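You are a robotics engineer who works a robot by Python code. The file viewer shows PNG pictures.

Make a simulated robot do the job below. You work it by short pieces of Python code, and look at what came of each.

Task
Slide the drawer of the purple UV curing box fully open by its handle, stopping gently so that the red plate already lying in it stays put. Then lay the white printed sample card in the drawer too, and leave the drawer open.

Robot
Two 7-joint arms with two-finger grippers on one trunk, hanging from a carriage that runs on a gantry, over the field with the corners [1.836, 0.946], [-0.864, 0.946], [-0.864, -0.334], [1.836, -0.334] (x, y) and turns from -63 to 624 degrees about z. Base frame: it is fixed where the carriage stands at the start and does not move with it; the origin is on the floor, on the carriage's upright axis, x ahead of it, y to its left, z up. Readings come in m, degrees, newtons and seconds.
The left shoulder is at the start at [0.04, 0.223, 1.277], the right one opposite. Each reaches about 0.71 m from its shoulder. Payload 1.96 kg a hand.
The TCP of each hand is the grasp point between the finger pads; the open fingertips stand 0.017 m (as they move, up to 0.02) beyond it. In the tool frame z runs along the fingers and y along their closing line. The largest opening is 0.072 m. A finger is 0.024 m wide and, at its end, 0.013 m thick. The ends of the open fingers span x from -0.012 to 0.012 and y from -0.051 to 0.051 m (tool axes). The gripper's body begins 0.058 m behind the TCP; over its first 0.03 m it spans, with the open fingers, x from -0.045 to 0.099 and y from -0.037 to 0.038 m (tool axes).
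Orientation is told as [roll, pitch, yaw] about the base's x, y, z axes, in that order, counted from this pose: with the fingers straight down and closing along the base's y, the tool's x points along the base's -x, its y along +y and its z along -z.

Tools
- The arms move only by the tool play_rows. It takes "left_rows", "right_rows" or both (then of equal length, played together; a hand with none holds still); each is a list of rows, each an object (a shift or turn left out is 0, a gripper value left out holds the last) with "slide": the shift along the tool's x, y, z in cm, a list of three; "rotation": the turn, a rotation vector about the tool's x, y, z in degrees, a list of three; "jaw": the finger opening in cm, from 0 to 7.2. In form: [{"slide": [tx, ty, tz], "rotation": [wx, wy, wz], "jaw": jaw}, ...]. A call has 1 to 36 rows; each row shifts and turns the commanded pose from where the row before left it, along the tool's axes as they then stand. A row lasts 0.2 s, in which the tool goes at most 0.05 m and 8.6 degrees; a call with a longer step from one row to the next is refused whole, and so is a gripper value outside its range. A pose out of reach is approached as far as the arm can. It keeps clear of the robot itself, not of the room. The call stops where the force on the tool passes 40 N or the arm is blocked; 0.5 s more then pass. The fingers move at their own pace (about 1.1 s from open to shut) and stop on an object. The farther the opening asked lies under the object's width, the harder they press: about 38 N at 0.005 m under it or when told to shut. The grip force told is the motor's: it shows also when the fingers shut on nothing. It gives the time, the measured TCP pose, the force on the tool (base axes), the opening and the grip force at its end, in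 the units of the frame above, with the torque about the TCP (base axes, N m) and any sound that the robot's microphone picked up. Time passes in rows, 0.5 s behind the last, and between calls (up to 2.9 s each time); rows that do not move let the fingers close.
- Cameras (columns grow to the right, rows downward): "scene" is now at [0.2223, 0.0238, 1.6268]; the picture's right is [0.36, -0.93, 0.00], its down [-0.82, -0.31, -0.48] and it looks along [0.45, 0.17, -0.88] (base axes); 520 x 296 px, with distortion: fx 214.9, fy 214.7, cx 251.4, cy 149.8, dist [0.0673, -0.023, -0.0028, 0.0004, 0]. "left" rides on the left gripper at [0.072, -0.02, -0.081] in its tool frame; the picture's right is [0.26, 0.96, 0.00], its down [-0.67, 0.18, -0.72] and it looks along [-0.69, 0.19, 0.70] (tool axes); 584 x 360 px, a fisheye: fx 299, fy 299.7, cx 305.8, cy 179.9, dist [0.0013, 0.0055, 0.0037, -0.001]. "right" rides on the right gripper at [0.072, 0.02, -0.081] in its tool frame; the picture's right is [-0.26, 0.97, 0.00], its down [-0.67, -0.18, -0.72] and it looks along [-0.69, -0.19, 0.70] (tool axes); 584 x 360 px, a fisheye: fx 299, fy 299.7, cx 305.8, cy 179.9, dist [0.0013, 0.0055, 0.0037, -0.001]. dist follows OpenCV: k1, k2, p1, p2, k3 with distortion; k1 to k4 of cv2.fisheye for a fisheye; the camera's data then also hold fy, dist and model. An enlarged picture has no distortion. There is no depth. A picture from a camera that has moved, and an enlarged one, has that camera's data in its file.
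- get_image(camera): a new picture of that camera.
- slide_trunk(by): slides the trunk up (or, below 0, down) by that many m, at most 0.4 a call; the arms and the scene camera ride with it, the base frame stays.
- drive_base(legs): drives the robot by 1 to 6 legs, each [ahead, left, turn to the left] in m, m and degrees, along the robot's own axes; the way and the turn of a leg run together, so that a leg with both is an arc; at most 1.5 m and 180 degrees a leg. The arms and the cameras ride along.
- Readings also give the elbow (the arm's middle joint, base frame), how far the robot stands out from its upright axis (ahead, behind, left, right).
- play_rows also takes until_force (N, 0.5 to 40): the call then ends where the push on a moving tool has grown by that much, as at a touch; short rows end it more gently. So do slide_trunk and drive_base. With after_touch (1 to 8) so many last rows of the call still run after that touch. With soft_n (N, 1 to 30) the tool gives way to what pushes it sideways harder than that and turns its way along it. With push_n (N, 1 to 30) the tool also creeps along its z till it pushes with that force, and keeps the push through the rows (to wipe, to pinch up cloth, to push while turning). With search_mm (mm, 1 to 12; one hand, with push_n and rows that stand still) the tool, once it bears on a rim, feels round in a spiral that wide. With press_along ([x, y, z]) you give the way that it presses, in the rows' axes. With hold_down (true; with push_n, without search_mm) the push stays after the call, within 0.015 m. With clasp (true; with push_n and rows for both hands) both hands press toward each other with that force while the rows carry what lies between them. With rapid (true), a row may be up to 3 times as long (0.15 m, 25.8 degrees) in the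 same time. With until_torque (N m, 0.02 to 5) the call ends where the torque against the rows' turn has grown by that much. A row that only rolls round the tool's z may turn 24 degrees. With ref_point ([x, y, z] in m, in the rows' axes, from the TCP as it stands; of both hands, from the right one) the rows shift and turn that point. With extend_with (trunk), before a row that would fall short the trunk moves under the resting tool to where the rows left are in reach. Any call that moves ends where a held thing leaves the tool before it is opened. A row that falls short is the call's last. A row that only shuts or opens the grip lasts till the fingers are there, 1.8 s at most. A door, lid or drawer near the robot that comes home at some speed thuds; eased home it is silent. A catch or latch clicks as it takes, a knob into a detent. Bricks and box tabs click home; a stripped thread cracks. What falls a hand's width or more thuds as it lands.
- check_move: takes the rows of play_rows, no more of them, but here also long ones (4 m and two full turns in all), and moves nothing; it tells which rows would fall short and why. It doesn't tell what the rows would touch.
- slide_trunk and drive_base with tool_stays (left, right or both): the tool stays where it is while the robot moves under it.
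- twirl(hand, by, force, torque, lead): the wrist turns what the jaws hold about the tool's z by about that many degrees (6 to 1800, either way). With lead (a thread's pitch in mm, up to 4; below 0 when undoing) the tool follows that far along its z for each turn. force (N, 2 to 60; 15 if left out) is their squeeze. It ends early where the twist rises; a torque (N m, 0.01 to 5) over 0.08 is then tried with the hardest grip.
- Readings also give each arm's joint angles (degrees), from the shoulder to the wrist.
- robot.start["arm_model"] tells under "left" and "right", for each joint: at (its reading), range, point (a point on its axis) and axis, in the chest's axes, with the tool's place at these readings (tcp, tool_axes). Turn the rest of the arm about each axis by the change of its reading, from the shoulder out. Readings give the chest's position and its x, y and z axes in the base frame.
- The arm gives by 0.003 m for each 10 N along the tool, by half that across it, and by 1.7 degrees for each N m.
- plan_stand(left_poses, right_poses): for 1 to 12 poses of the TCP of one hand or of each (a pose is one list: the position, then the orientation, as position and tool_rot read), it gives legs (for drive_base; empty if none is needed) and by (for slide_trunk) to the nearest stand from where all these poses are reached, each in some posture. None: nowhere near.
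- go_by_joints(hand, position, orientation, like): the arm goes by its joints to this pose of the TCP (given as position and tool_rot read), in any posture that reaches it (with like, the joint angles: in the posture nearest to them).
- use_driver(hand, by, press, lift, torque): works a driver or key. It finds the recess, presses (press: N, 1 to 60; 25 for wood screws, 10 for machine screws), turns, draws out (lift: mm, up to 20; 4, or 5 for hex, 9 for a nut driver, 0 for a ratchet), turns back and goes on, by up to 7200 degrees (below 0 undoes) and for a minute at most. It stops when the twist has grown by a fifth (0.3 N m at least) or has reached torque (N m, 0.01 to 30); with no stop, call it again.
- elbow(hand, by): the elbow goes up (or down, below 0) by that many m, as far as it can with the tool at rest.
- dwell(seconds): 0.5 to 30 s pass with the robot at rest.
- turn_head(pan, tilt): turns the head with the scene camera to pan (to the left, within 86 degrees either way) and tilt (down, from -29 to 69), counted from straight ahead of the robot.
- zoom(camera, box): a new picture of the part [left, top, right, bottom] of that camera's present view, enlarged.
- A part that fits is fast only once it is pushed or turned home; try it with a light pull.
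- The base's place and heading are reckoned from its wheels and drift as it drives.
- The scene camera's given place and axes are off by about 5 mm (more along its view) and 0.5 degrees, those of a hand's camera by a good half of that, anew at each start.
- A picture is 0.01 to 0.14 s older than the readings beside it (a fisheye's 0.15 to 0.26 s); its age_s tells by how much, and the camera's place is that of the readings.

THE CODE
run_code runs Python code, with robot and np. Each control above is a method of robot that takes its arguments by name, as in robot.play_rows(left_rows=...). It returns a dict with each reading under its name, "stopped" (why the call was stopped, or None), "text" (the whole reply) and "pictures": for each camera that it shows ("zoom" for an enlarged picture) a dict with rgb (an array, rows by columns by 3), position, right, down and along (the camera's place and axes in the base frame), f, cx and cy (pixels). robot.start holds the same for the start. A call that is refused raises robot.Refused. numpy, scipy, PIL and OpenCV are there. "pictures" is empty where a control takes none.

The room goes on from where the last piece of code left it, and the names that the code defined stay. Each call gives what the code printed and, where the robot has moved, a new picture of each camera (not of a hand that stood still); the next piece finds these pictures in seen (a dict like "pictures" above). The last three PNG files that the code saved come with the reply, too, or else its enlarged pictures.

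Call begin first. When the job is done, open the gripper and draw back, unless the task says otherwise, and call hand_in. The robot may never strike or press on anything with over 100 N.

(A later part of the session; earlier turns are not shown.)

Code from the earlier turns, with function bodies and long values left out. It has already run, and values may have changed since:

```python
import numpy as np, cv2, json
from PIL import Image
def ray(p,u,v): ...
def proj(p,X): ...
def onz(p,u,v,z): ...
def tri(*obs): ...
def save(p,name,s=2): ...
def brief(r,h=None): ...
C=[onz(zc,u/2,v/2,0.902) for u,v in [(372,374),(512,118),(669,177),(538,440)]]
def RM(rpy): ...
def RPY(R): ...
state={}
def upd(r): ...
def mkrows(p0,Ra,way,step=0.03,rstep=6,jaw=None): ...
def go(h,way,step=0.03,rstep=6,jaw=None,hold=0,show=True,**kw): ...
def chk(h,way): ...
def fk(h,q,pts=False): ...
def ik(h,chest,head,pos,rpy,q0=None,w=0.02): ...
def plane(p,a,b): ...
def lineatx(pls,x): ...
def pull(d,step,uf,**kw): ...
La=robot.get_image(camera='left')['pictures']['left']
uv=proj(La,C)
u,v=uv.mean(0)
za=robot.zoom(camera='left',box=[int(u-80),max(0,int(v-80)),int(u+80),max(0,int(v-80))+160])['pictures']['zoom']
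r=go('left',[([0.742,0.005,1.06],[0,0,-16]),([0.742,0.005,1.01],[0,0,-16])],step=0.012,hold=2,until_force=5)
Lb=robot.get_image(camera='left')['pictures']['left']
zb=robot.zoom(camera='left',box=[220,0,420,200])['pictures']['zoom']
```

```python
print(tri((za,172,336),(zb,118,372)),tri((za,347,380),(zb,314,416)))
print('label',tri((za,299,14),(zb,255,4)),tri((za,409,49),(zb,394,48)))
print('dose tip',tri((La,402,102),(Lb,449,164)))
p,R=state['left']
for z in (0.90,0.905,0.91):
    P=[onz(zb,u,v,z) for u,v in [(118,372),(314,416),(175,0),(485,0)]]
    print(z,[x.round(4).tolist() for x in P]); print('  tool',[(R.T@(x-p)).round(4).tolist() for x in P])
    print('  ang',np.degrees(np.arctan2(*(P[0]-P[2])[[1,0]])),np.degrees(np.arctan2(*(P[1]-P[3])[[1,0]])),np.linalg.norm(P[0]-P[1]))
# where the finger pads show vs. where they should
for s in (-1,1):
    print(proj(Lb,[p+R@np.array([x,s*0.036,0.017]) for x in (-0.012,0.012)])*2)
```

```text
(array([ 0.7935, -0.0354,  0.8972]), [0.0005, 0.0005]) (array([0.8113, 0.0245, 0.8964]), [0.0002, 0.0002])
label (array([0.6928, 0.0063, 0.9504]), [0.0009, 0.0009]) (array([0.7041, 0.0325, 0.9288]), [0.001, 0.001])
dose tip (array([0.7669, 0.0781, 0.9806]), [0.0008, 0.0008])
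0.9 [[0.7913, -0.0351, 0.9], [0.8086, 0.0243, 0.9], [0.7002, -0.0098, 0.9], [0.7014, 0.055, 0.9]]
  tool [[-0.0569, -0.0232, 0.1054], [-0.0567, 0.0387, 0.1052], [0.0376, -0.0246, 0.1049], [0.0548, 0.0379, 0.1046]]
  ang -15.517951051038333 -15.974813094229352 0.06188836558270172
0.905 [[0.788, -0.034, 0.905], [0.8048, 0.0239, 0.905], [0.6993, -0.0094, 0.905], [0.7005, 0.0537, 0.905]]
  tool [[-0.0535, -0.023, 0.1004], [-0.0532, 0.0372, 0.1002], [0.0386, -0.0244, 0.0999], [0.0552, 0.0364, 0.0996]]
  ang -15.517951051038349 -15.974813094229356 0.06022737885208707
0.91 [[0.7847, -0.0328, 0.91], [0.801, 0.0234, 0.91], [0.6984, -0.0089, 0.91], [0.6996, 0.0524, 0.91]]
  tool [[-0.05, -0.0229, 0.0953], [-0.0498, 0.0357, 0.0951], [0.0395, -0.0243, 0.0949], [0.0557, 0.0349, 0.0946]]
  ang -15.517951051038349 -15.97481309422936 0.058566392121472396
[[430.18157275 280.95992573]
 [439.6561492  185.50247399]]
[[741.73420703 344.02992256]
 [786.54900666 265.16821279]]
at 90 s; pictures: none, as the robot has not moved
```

```python
print('ctrl foot',onz(zb,559,0,0.9).round(4),onz(zb,424,584,0.9).round(4),'edge',onz(zb,25,0,0.9).round(4),onz(zb,134,584,0.9).round(4))
r=go('left',[([0.7395,0.0085,0.99],[0,0,-15.8]),([0.7395,0.0085,0.945],[0,0,-15.8])],step=0.005,hold=2,until_force=5)
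Lc=robot.get_image(camera='left')['pictures']['left']; save(Lc,'a.png')
```

```text
ctrl foot [0.7017 0.0705 0.9   ] [0.8916 0.0717 0.9   ] edge [ 0.6996 -0.0412  0.9   ] [ 0.89   -0.0432  0.9   ]
  stopped None
  time 92.9
  left_position [0.7386, 0.01, 0.9475]
  left_tool_rot [-0.2, 0.4, -15.9]
  left_contact_force [0.3, 0.4, 0.4]
  left_ft_torque [0.03, 0.01, 0.01]
  left_width 0.0717
  left_grip_force 0.2
  left_joint angles [113.1, 12.5, -12.1, 85.0, -7.2, -27.9, -28.4]
  left_elbow [0.5998, -0.0456, 1.3516]
  robot x, y, heading [0.3116, -0.3312, -0.4]
  chest position [0.3144, -0.3306, 1.2747]
  left_mean force [0.34, 0.0, -0.41]
  right_mean force [0.14, 0.07, -0.19]
at 93 s; pictures: scene, left, a.png
```

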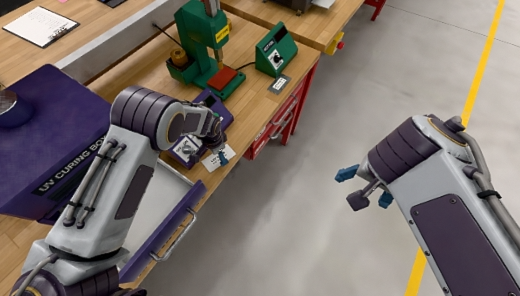

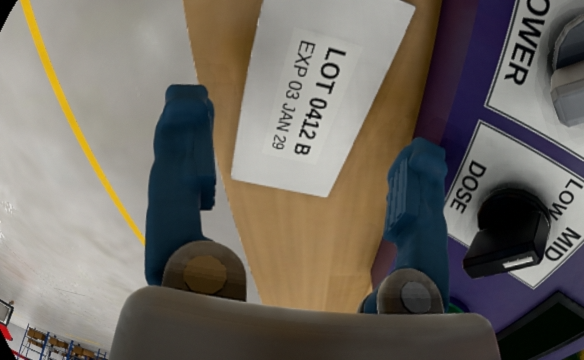

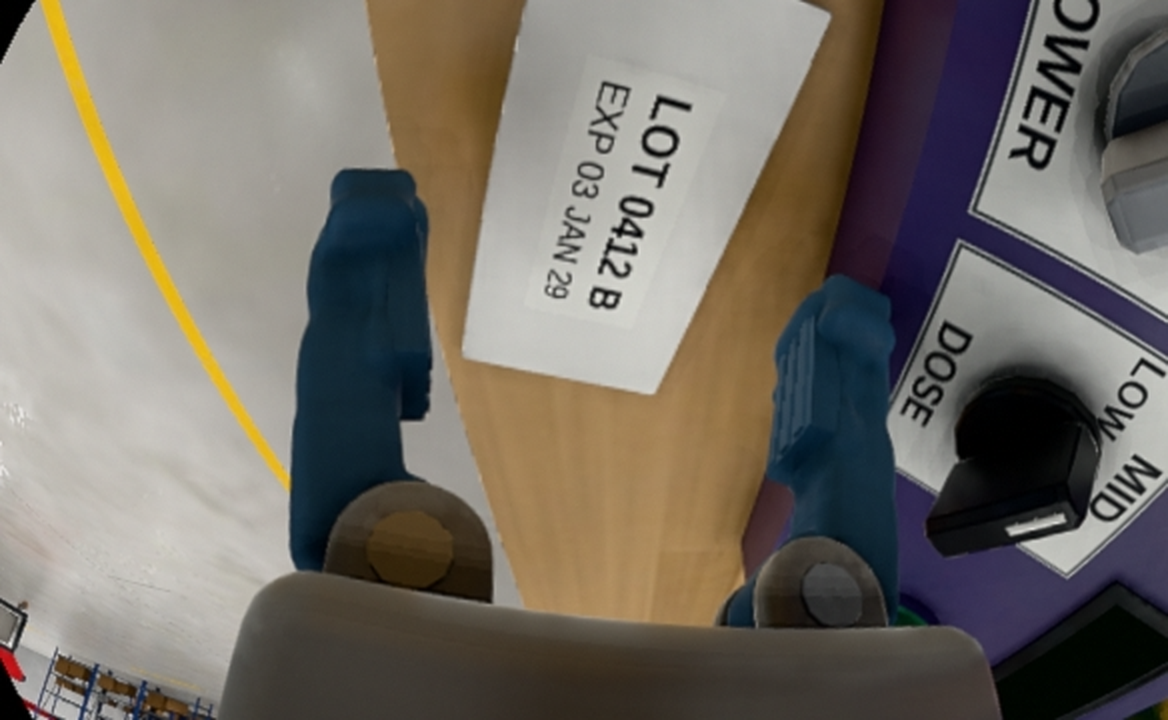

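```python
p,R=state['left']
print(tri((za,172,336),(zb,118,372),(Lc,463/2,357/2)),tri((za,347,380),(zb,314,416),(Lc,655/2,394/2)))
for z in (0.90,0.903):
    P=[onz(Lc,u/2,v/2,z) for u,v in [(463,357),(655,394),(527,0),(830,14)]]
    print('  tool',[(R.T@(x-p)).round(4).tolist() for x in P])
```

```text
(array([ 0.7884, -0.0344,  0.9057]), [0.0011, 0.0009, 0.0011]) (array([0.8058, 0.0234, 0.9049]), [0.0005, 0.0009, 0.0006])
  tool [[-0.0666, -0.0305, 0.0471], [-0.0671, 0.033, 0.0469], [0.0433, -0.0302, 0.0479], [0.0601, 0.0329, 0.0478]]
  tool [[-0.0634, -0.0303, 0.0442], [-0.0639, 0.0318, 0.0439], [0.0439, -0.0299, 0.0449], [0.0604, 0.0317, 0.0448]]
at 93 s; pictures: none, as the robot has not moved
```

```python
r=go('left',[([0.7388,0.0095,0.928],[0,0,-15.8])],step=0.003,hold=2,until_force=4)
r=upd(robot.play_rows(left_rows=[{'slide':[0,0,0.06]}]*30,until_force=3)); brief(r,'left')
Ld=robot.get_image(camera='left')['pictures']['left']; save(Ld,'a.png')
```

```text
stopped None
  time 94.9
  left_position [0.7396, 0.0086, 0.9264]
  left_tool_rot [0.2, 0.1, -15.9]
  left_contact_force [-0.8, -0.6, 0.4]
  left_ft_torque [0.0, 0.0, 0.01]
  left_width 0.0717
  left_grip_force 0.1
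  left_joint angles [109.2, 12.4, -11.1, 82.6, -7.0, -26.0, -27.8]
  left_elbow [0.6021, -0.046, 1.3308]
  robot x, y, heading [0.3116, -0.3312, -0.4]
  chest position [0.3144, -0.3306, 1.2747]
  left_mean force [-0.3, 0.19, -0.35]
  right_mean force [-0.32, -0.31, 0.31]
  stopped stopped in row 19 (left hand): the force on the tool changed by as much as was asked; the commanded pose now lies on the row's line, as far along as the tool got
  time 99.2
  left_position [0.7392, 0.0087, 0.9172]
  left_tool_rot [0.2, 0.1, -16.0]
  left_contact_force [0.5, -0.3, 0.1]
  left_ft_torque [-0.04, 0.02, 0.0]
  left_width 0.0717
  left_grip_force 0.0
  left_joint angles [107.2, 12.8, -10.7, 80.9, -7.1, -25.8, -27.8]
  left_elbow [0.607, -0.0485, 1.3227]
  robot x, y, heading [0.3116, -0.3312, -0.4]
  chest position [0.3144, -0.3306, 1.2746]
at 99 s; pictures: scene, left, a.png
```

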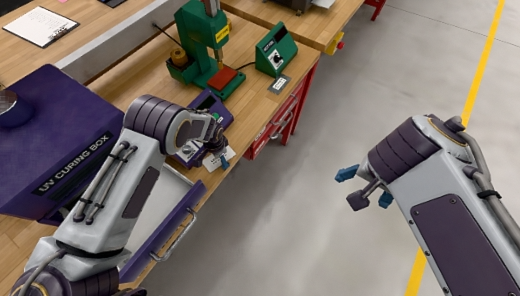

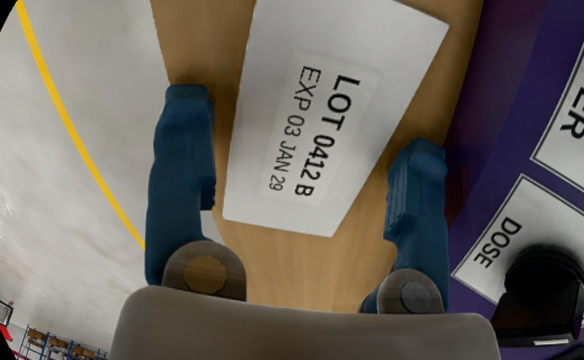

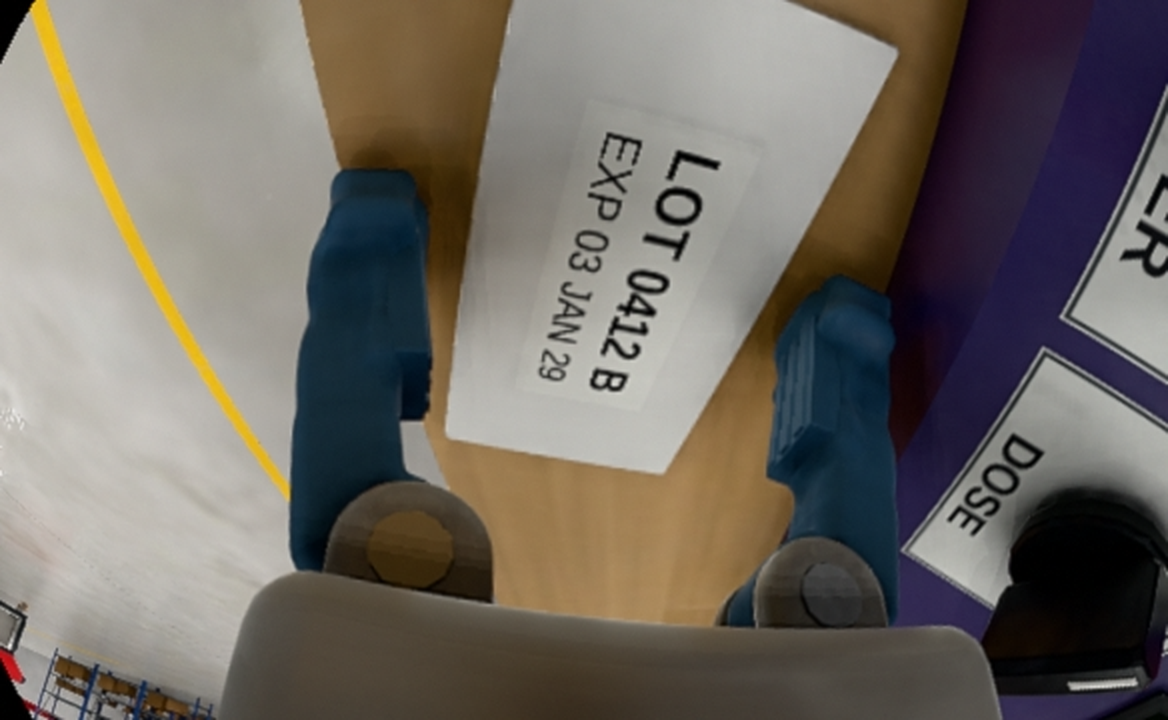

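```python
for i in range(4):
    r=upd(robot.play_rows(left_rows=[{'slide':[0,0,0.05]},{},{},{},{}]))
    print(r['left_position'],r['left_mean force'],r['left_ft_torque'])
    if r['left_mean force'][2]>1.2: break
```

```text
[0.7391, 0.0087, 0.9172] [0.95, 1.36, 2.2] [-0.08, 0.0, 0.0]
at 100 s; pictures: scene
```

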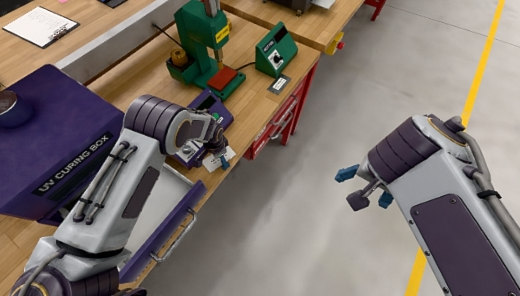

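```python
r=upd(robot.play_rows(left_rows=[{'slide':[0,0,-0.08]},{'jaw':6.7},{'jaw':6.3},{'jaw':5.75},{},{},{},{},{}])); brief(r,'left')
Le=robot.get_image(camera='left')['pictures']['left']; save(Le,'a.png')
```

```text
stopped None
  time 102.8
  left_position [0.7389, 0.0081, 0.9194]
  left_tool_rot [0.2, 0.0, -15.9]
  left_contact_force [0.8, -0.8, 1.7]
  left_ft_torque [0.05, -0.02, -0.02]
  left_width 0.0575
  left_grip_force 0.1
  left_joint angles [107.5, 12.8, -10.7, 81.3, -7.1, -25.8, -27.8]
  left_elbow [0.6014, -0.0474, 1.323]
  robot x, y, heading [0.3116, -0.3312, -0.4]
  chest position [0.3128, -0.3302, 1.2742]
  left_mean force [0.09, -0.25, 1.23]
  right_mean force [-0.09, 0.04, -0.06]
at 103 s; pictures: scene, left, a.png
```

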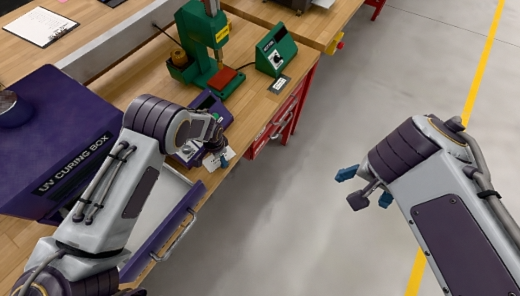

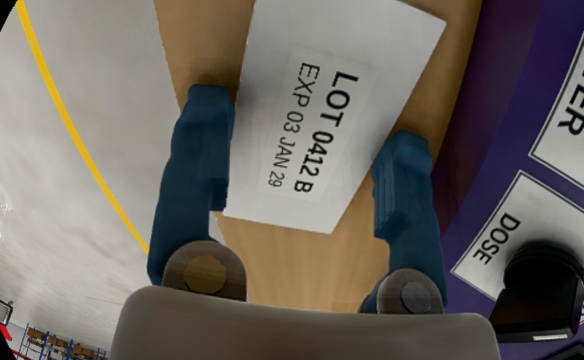

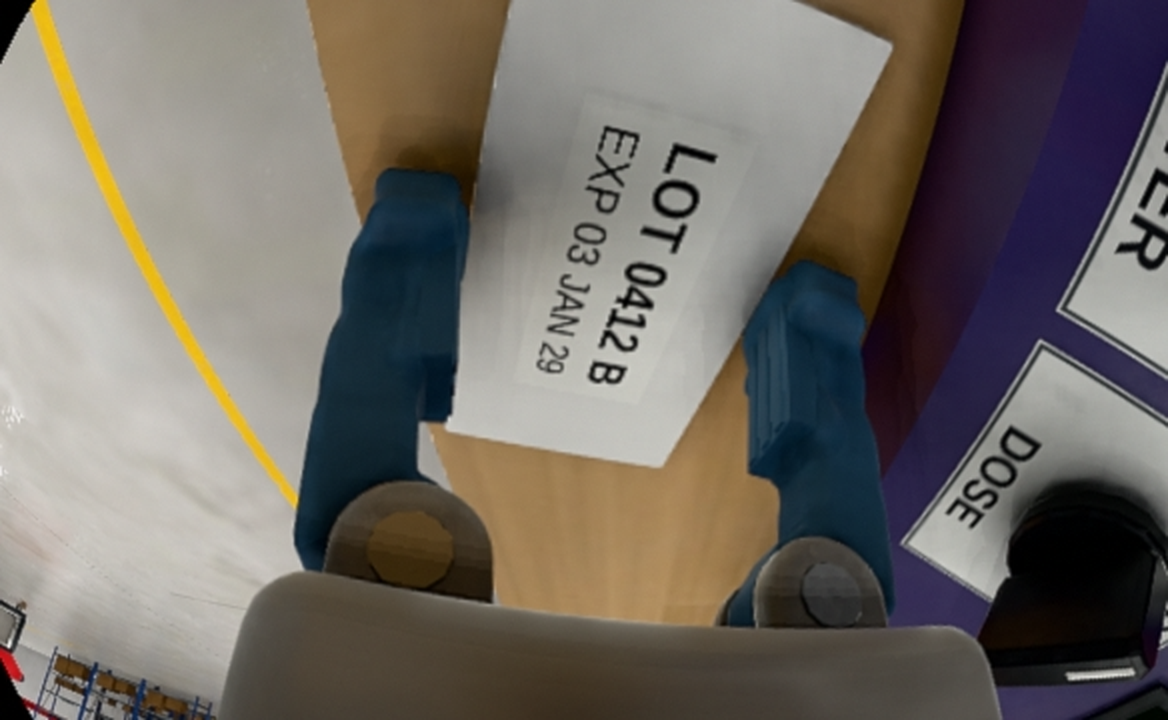

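```python
r=upd(robot.play_rows(left_rows=[{'jaw':5.4},{},{},{},{},{}])); brief(r,'left')
Le=robot.get_image(camera='left')['pictures']['left']; save(Le,'a.png')
```

```text
stopped None
  time 104.2
  left_position [0.7397, 0.0075, 0.9214]
  left_tool_rot [0.1, 0.0, -15.9]
  left_contact_force [-0.6, -0.6, 6.3]
  left_ft_torque [-0.01, 0.06, 0.01]
  left_width 0.0543
  left_grip_force 0.5
  left_joint angles [107.8, 12.7, -10.8, 81.4, -7.1, -25.9, -27.8]
  left_elbow [0.6043, -0.0462, 1.3276]
  robot x, y, heading [0.3116, -0.3312, -0.4]
  chest position [0.3128, -0.33, 1.2742]
  left_mean force [-0.79, -0.75, 5.91]
  right_mean force [-0.23, 0.18, -0.05]
at 104 s; pictures: scene, a.png
```

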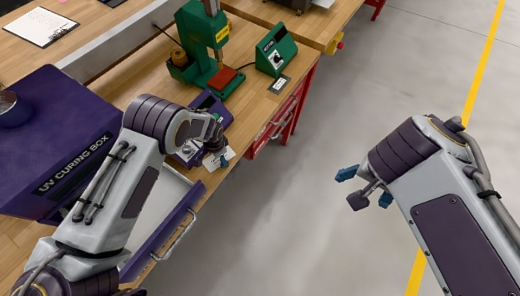

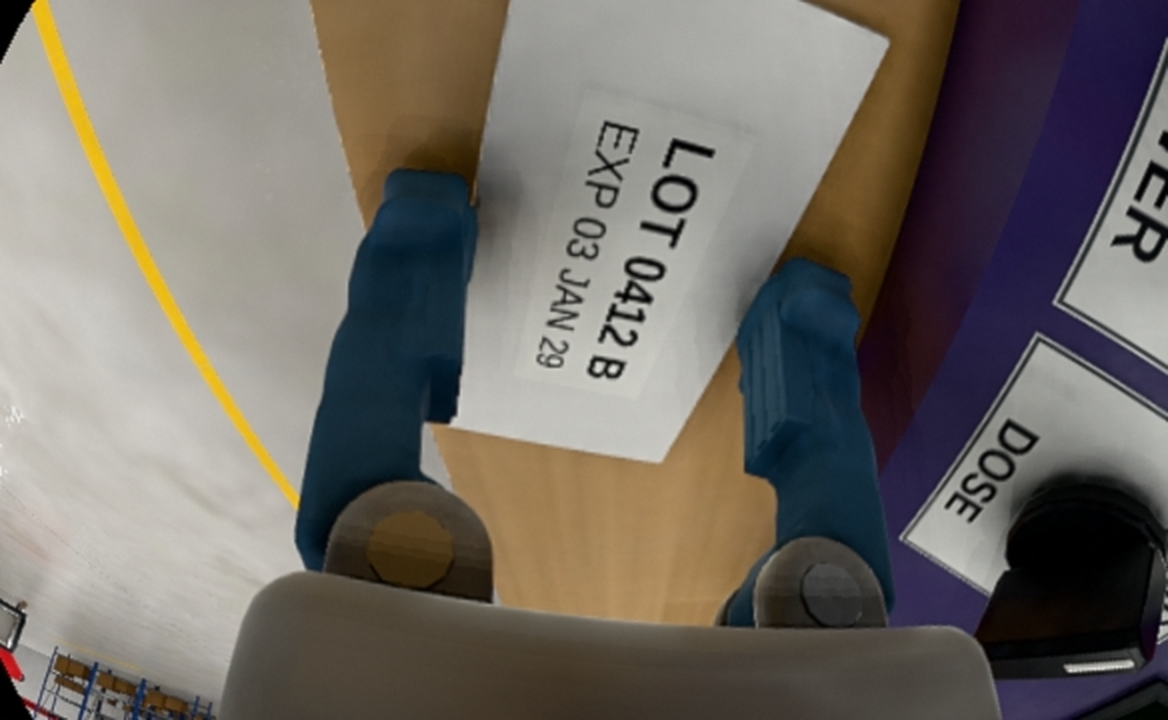

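```python
z1=robot.zoom(camera='left',box=[180,65,280,165])['pictures']['zoom']
z2=robot.zoom(camera='left',box=[345,100,445,200])['pictures']['zoom']
S=robot.get_image(camera='scene')['pictures']['scene']; u,v=proj(S,[[0.74,0.0,0.91]])[0]
z3=robot.zoom(camera='scene',box=[int(u-30),int(v-17),int(u+30),int(v+17)])['pictures']['zoom']
save(z1,'a.png',1);save(z2,'b.png',1);save(z3,'c.png',2)
```

```text
at 104 s; pictures: a.png, b.png, c.png
```

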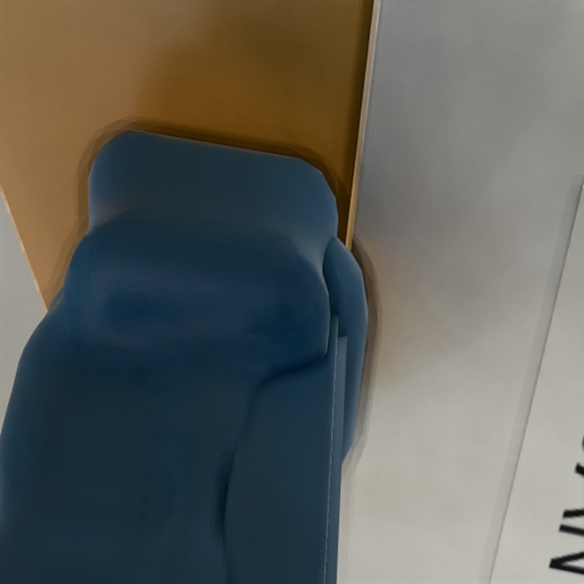

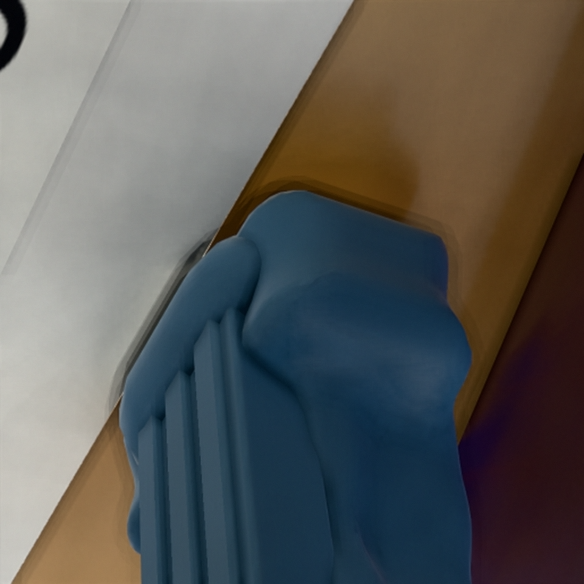

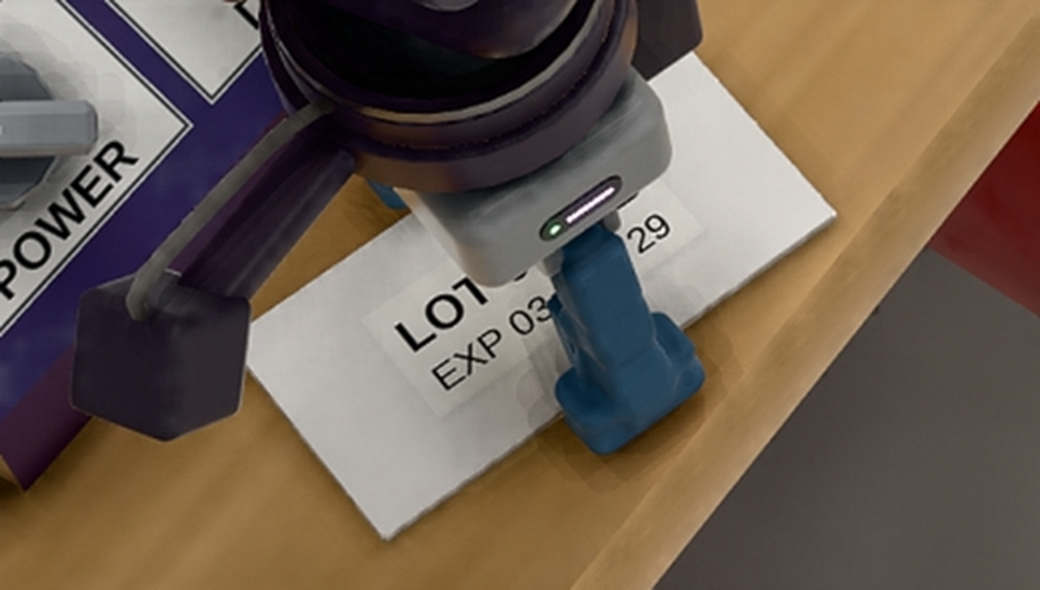

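```python
r=upd(robot.play_rows(left_rows=[{'jaw':5.85},{},{},{},{}])); brief(r,'left')
def swivel(deg,step=1.5,piv=-0.024,push=2.5):
    n=int(round(abs(deg)/step))
    rows=[{}]*2+[{'rotation':[0,0,-deg/n]} for i in range(n)]+[{},{}]
    r=upd(robot.play_rows(left_rows=rows,ref_point=[piv,0,0],push_n=push)); brief(r,'left'); return r
r=swivel(18)
Lf=robot.get_image(camera='left')['pictures']['left']; save(Lf,'a.png')
```

```text
stopped None
  time 106.0
  left_position [0.7397, 0.0075, 0.9217]
  left_tool_rot [0.1, 0.0, -15.9]
  left_contact_force [-0.4, -0.1, -0.1]
  left_ft_torque [-0.02, 0.0, 0.0]
  left_width 0.0584
  left_grip_force 0.0
  left_joint angles [107.8, 12.7, -10.8, 81.3, -7.1, -26.0, -27.8]
  left_elbow [0.6043, -0.0462, 1.3276]
  robot x, y, heading [0.3116, -0.3312, -0.4]
  chest position [0.3126, -0.3302, 1.2742]
  left_mean force [-0.02, -0.07, 0.16]
  right_mean force [0.1, -0.09, 0.16]
  stopped None
  time 109.4
  left_position [0.739, 0.0, 0.9186]
  left_tool_rot [0.4, -0.1, 2.5]
  left_contact_force [0.5, -0.2, 2.2]
  left_ft_torque [0.06, 0.02, -0.06]
  left_width 0.0584
  left_grip_force 1.0
  left_joint angles [108.4, 14.3, -6.2, 82.6, -1.2, -25.1, -12.3]
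  left_elbow [0.6004, -0.0394, 1.3273]
  robot x, y, heading [0.3116, -0.3312, -0.4]
  chest position [0.3128, -0.3301, 1.2742]
  left_mean force [0.58, -0.13, 2.82]
  right_mean force [0.21, 0.0, 0.32]
at 109 s; pictures: scene, left, a.png
```

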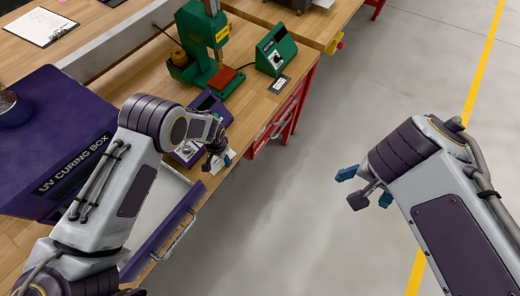

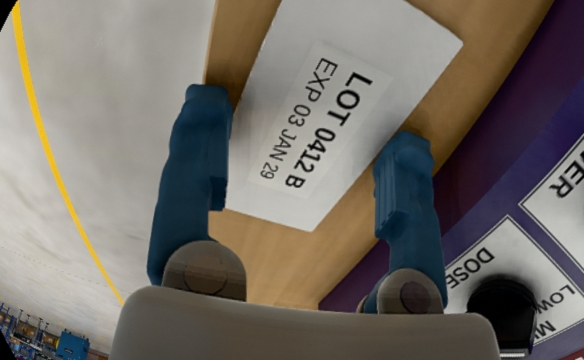

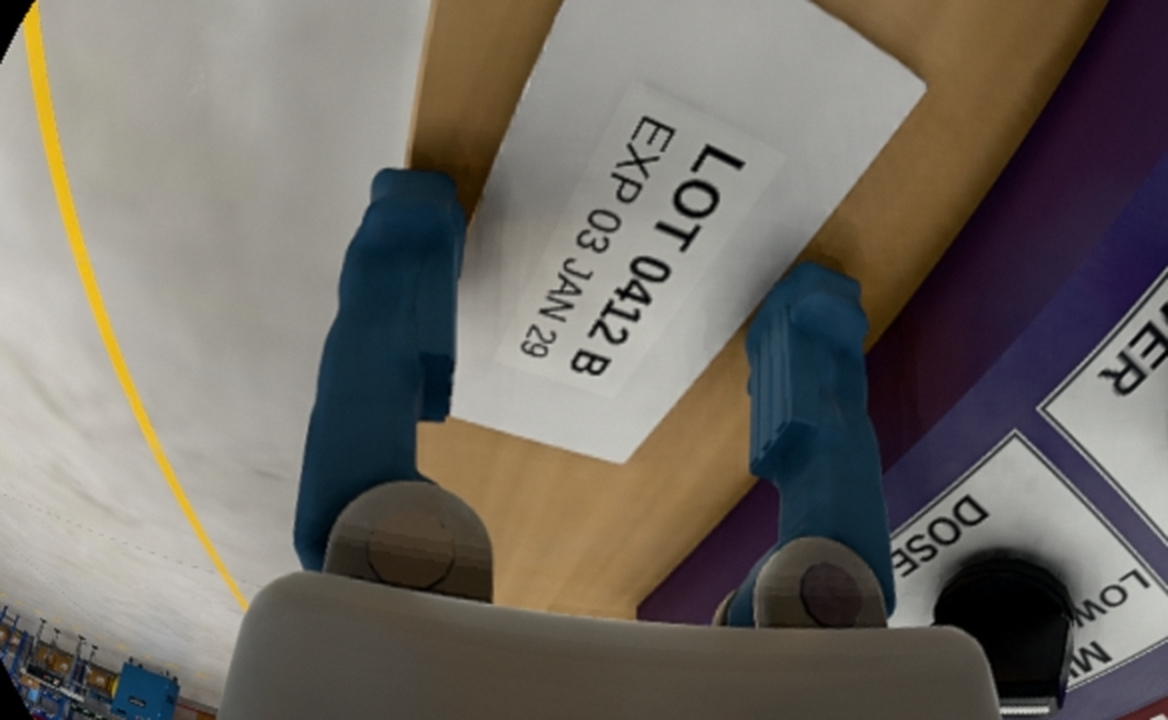

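```python
def cardfit(pic,z=0.9025,show='a.png'):
    im=np.asarray(pic['rgb']).astype(np.uint8); hsv=cv2.cvtColor(im,cv2.COLOR_RGB2HSV)
    return hsv
def topview(pic,z,x0=0.62,x1=0.88,y0=-0.12,y1=0.10,res=0.0003,name='a.png'):
    xs=np.arange(x0,x1,res); ys=np.arange(y1,y0,-res); X,Y=np.meshgrid(xs,ys)
    Pw=np.stack([X.ravel(),Y.ravel(),np.full(X.size,z)],1)
    uv=proj(pic,Pw).astype(np.float32); 
    bad=((Pw-pic['position'])@pic['along'])<=0; uv[bad]=-10
    im=cv2.remap(np.asarray(pic['rgb']).astype(np.uint8),uv[:,0].reshape(X.shape),uv[:,1].reshape(X.shape),cv2.INTER_CUBIC)
    for x in np.arange(np.ceil(x0/0.02)*0.02,x1,0.02):
        u=int(round((x-x0)/res)); cv2.line(im,(u,0),(u,im.shape[0]),(0,200,255),1); cv2.putText(im,'%.2f'%x,(u+2,12),0,0.4,(255,0,0),1)
    for y in np.arange(np.ceil(y0/0.02)*0.02,y1,0.02):
        v=int(round((y1-y)/res)); cv2.line(im,(0,v),(im.shape[1],v),(0,200,255),1); cv2.putText(im,'%.2f'%y,(2,v-2),0,0.4,(255,0,0),1)
    Image.fromarray(im).save(name)
topview(Lf,0.9025,name='a.png')
r=swivel(25)
Lg=robot.get_image(camera='left')['pictures']['left']; topview(Lg,0.9025,name='b.png')
```

```text
stopped None
  time 113.8
  left_position [0.7421, -0.0089, 0.921]
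  left_tool_rot [-0.1, -0.1, 27.2]
  left_contact_force [1.2, 0.4, 3.0]
  left_ft_torque [0.06, 0.06, -0.03]
  left_width 0.0589
  left_grip_force 0.5
  left_joint angles [108.6, 17.0, 0.3, 82.5, 6.3, -24.9, 8.7]
  left_elbow [0.5991, -0.0342, 1.3261]
  robot x, y, heading [0.3116, -0.3312, -0.4]
  chest position [0.3129, -0.33, 1.2742]
  left_mean force [0.51, 0.56, 2.72]
  right_mean force [-0.07, 0.08, 0.15]
at 114 s; pictures: scene, left, a.png, b.png
```

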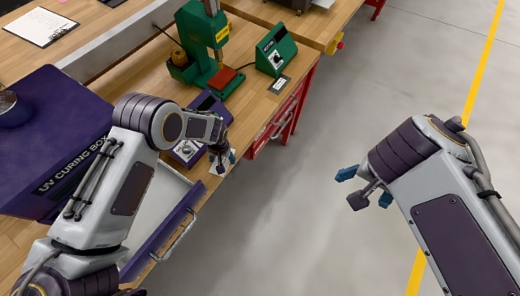

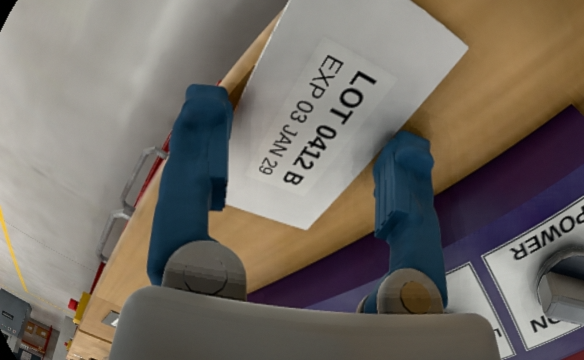

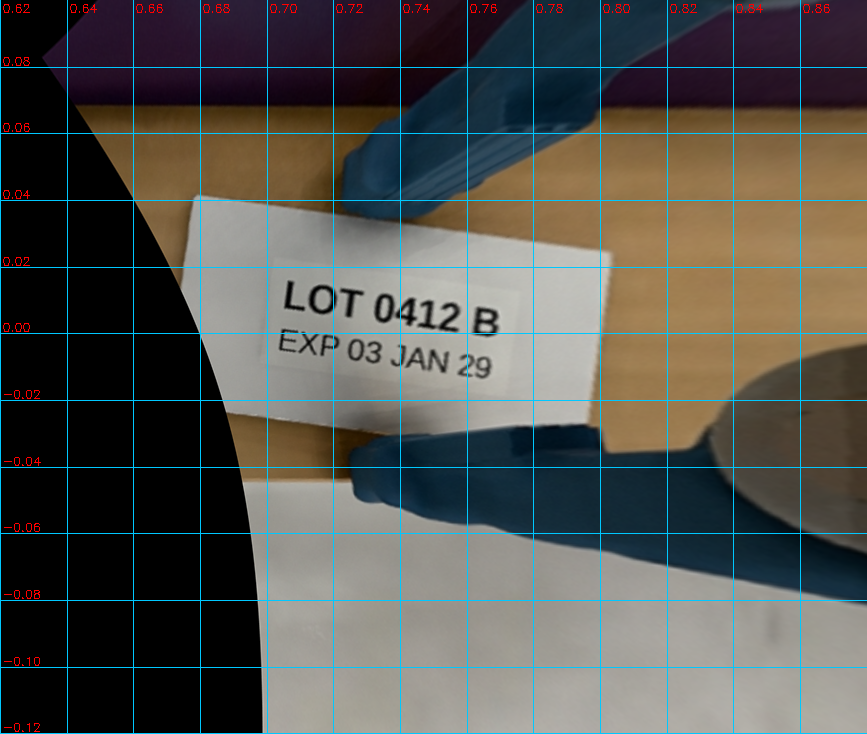

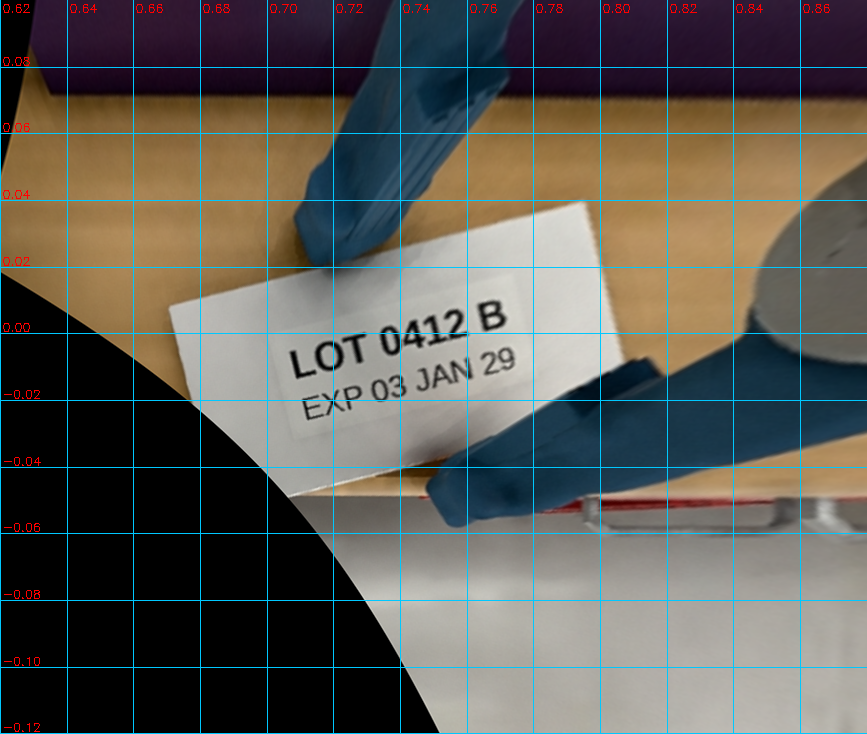

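```python
r=swivel(28,push=2)
Lg=robot.get_image(camera='left')['pictures']['left']; topview(Lg,0.9025,name='b.png')
```

```text
stopped None
  time 118.7
  left_position [0.7505, -0.0175, 0.9224]
  left_tool_rot [0.1, -0.2, 55.5]
  left_contact_force [0.3, -0.1, 0.5]
  left_ft_torque [-0.05, 0.0, -0.03]
  left_width 0.0583
  left_grip_force 0.3
  left_joint angles [107.3, 19.5, 7.8, 80.2, 15.0, -25.8, 32.7]
  left_elbow [0.5992, -0.0283, 1.3206]
  robot x, y, heading [0.3116, -0.3312, -0.4]
  chest position [0.3127, -0.3301, 1.2742]
  left_mean force [0.16, 0.1, 1.98]
  right_mean force [0.27, -0.12, -0.13]
at 119 s; pictures: scene, left, b.png
```

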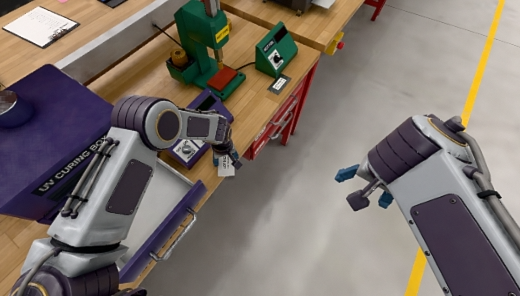

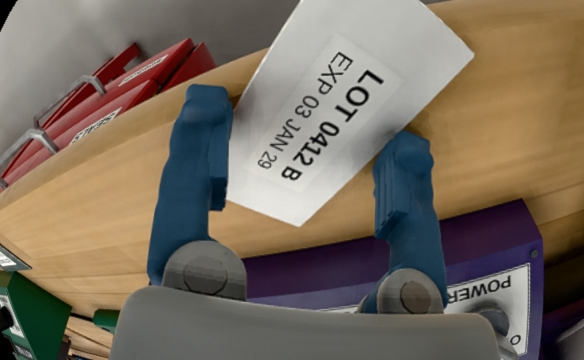

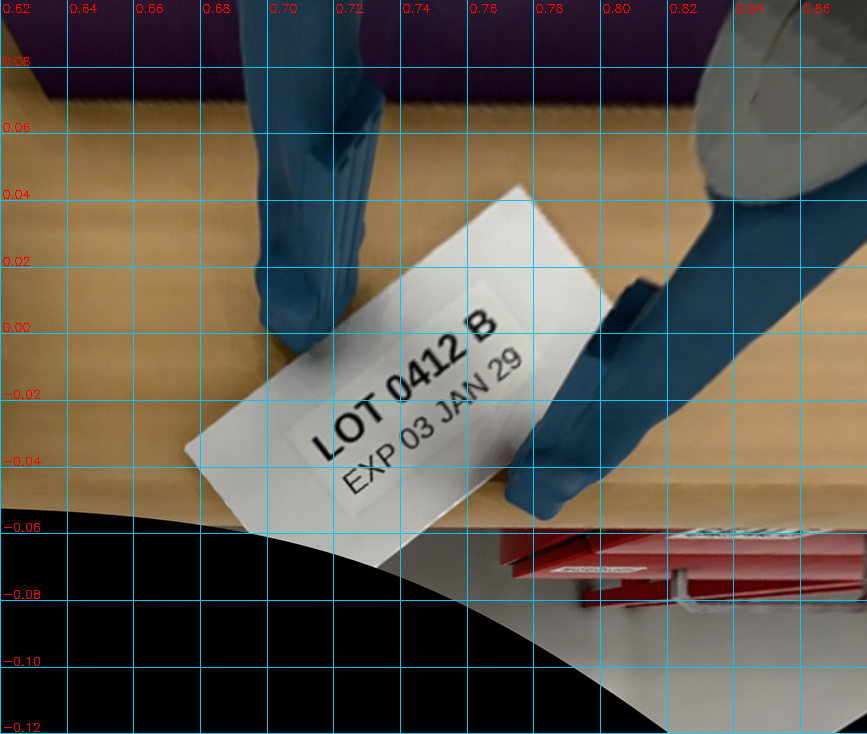

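```python
r=swivel(26,piv=0.0,push=2)
Lg=robot.get_image(camera='left')['pictures']['left']; topview(Lg,0.9025,name='b.png')
```

```text
stopped None
  time 123.1
  left_position [0.7505, -0.0175, 0.9229]
  left_tool_rot [0.0, -0.1, 81.2]
  left_contact_force [0.4, 0.0, 0.7]
  left_ft_torque [-0.02, 0.02, -0.01]
  left_width 0.0583
  left_grip_force 0.8
  left_joint angles [106.5, 23.0, 14.0, 79.6, 22.0, -24.8, 53.5]
  left_elbow [0.5921, -0.0129, 1.3151]
  robot x, y, heading [0.3116, -0.3312, -0.4]
  chest position [0.3127, -0.3301, 1.2742]
  left_mean force [0.73, -0.22, 2.23]
  right_mean force [-0.01, 0.8, 0.42]
at 123 s; pictures: scene, left, b.png
```

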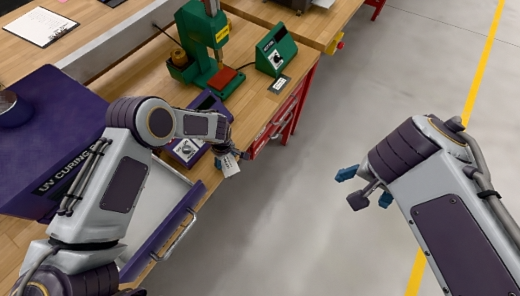

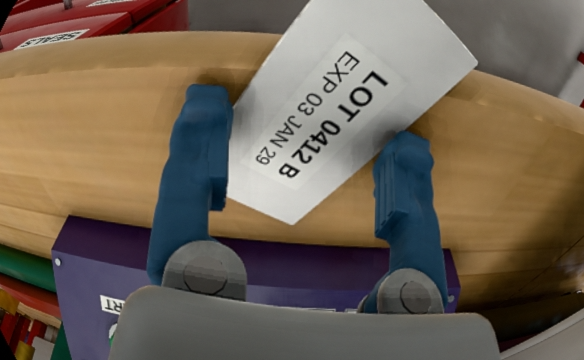

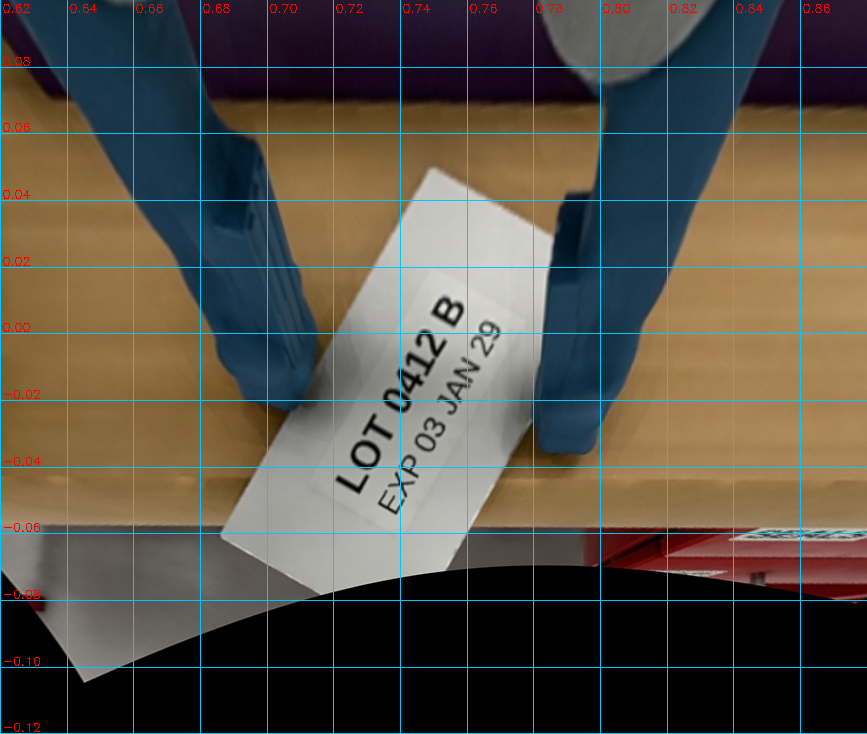

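```python
r=swivel(32,piv=0.0,push=2)
Lg=robot.get_image(camera='left')['pictures']['left']; topview(Lg,0.9025,name='b.png')
```

```text
stopped None
  time 128.3
  left_position [0.749, -0.0177, 0.9218]
  left_tool_rot [-0.1, -0.1, 113.1]
  left_contact_force [-0.7, -0.8, 2.8]
  left_ft_torque [-0.04, -0.02, -0.04]
  left_width 0.0583
  left_grip_force 0.1
  left_joint angles [104.7, 26.9, 21.6, 78.4, 30.5, -23.1, 79.6]
  left_elbow [0.5929, -0.003, 1.3072]
  robot x, y, heading [0.3116, -0.3312, -0.4]
  chest position [0.3126, -0.3301, 1.2742]
  left_mean force [-0.19, 0.04, 1.59]
  right_mean force [0.07, -0.46, 0.45]
at 128 s; pictures: scene, left, b.png
```

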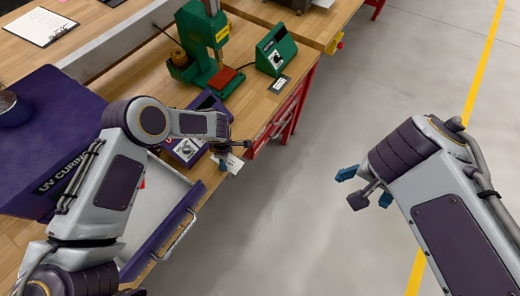

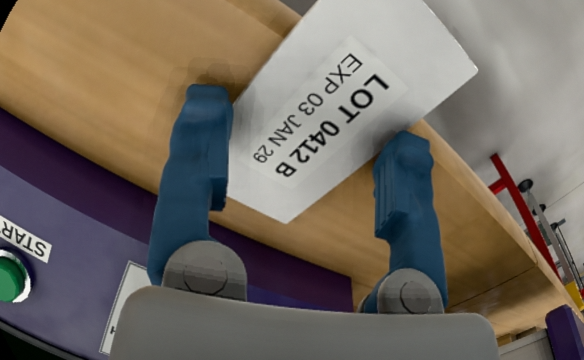

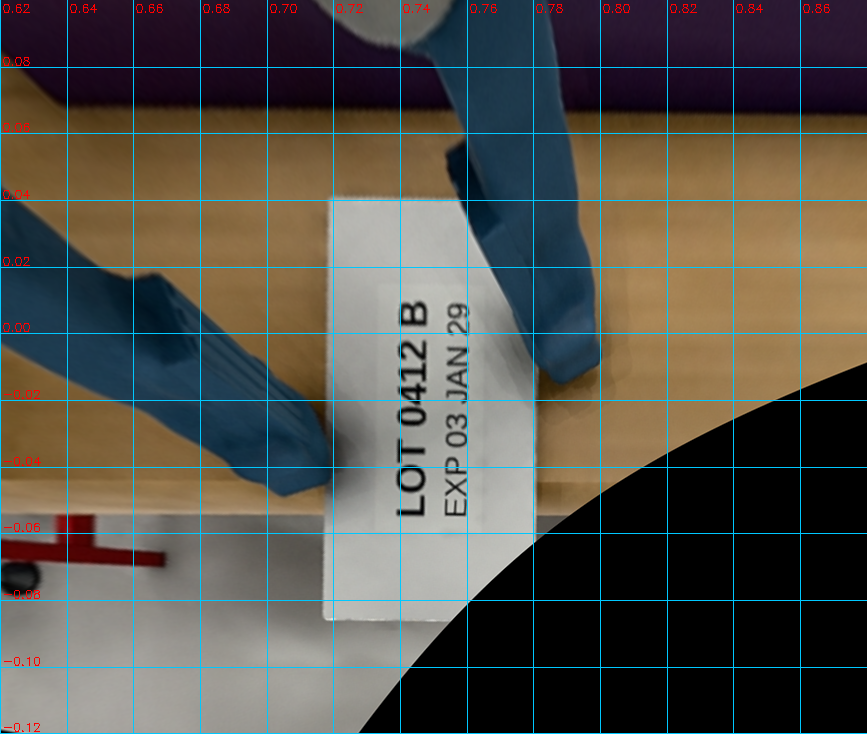

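```python
r=upd(robot.play_rows(left_rows=[{'slide':[0,0,-0.1]}]*3+[{'slide':[0,0,-0.15],'jaw':7.2}]*4+[{'slide':[0,0,-0.4]}]*3+[{}]))
r=go('left',[([0.749,-0.064,0.94],[0,0,89.3])],step=0.008,rstep=4,hold=2)
Lh=robot.get_image(camera='left')['pictures']['left']; topview(Lh,0.9025,name='b.png'); save(Lh,'a.png')
```

```text
stopped None
  time 132.3
  left_position [0.7488, -0.0625, 0.94]
  left_tool_rot [-0.3, -0.1, 89.7]
  left_contact_force [0.0, 0.5, 0.3]
  left_ft_torque [0.0, 0.02, -0.02]
  left_width 0.0718
  left_grip_force 0.0
  left_joint angles [109.5, 20.8, 20.0, 85.0, 28.1, -22.3, 65.5]
  left_elbow [0.5959, -0.0258, 1.3308]
  robot x, y, heading [0.3116, -0.3312, -0.4]
  chest position [0.3126, -0.3301, 1.2742]
  left_mean force [-0.16, -0.3, 0.0]
  right_mean force [0.37, -0.21, 0.44]
at 132 s; pictures: scene, left, b.png, a.png
```

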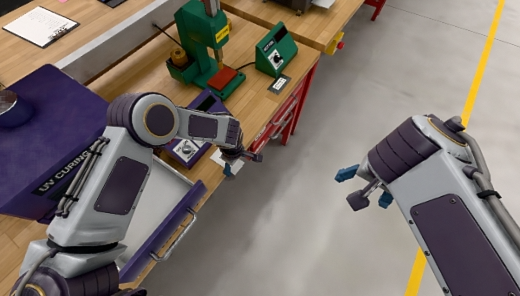

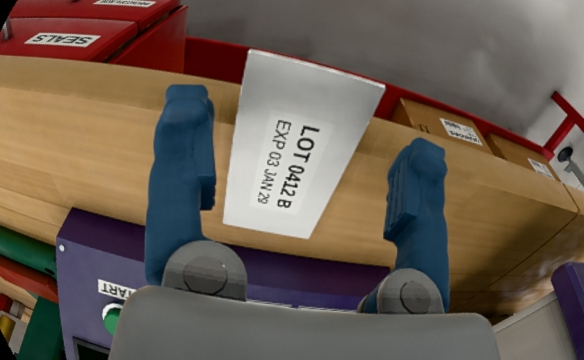

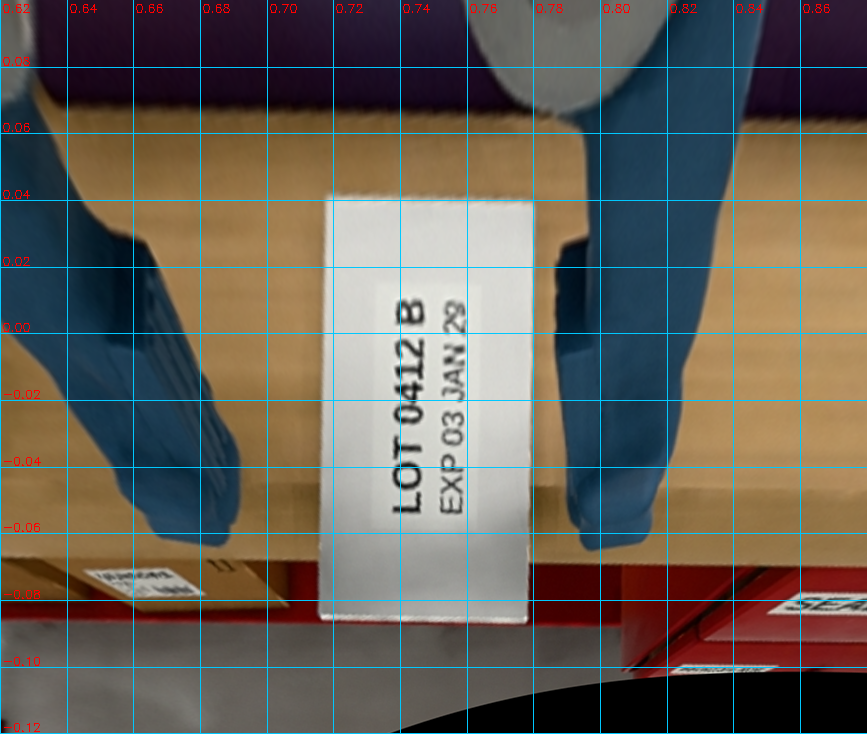

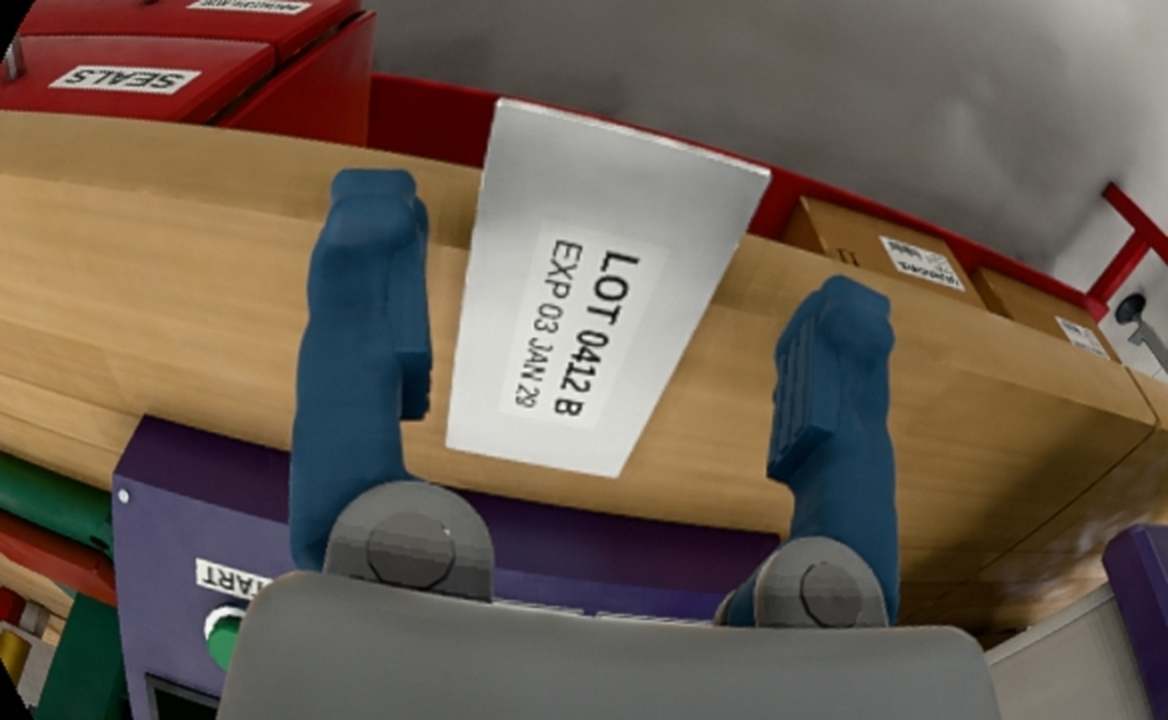

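```python
r=go('left',[([0.7482,-0.0655,0.93],[0,0,89.2]),([0.7482,-0.0655,0.9115],[0,0,89.2])],step=0.0015,hold=3,until_force=4)
Li=robot.get_image(camera='left')['pictures']['left']; topview(Li,0.9025,name='b.png'); save(Li,'a.png')
```

```text
stopped None
  time 137.1
  left_position [0.7467, -0.0675, 0.9127]
  left_tool_rot [0.2, 0.2, 89.2]
  left_contact_force [1.6, 0.5, 0.3]
  left_ft_torque [0.04, -0.01, -0.02]
  left_width 0.0718
  left_grip_force 0.1
  left_joint angles [104.3, 19.6, 20.3, 81.1, 26.3, -21.7, 65.3]
  left_elbow [0.605, -0.0316, 1.312]
  robot x, y, heading [0.3116, -0.3312, -0.4]
  chest position [0.3126, -0.3302, 1.2742]
  left_mean force [-0.02, -0.09, -0.26]
  right_mean force [0.02, 0.13, 0.21]
at 137 s; pictures: scene, left, b.png, a.png
```

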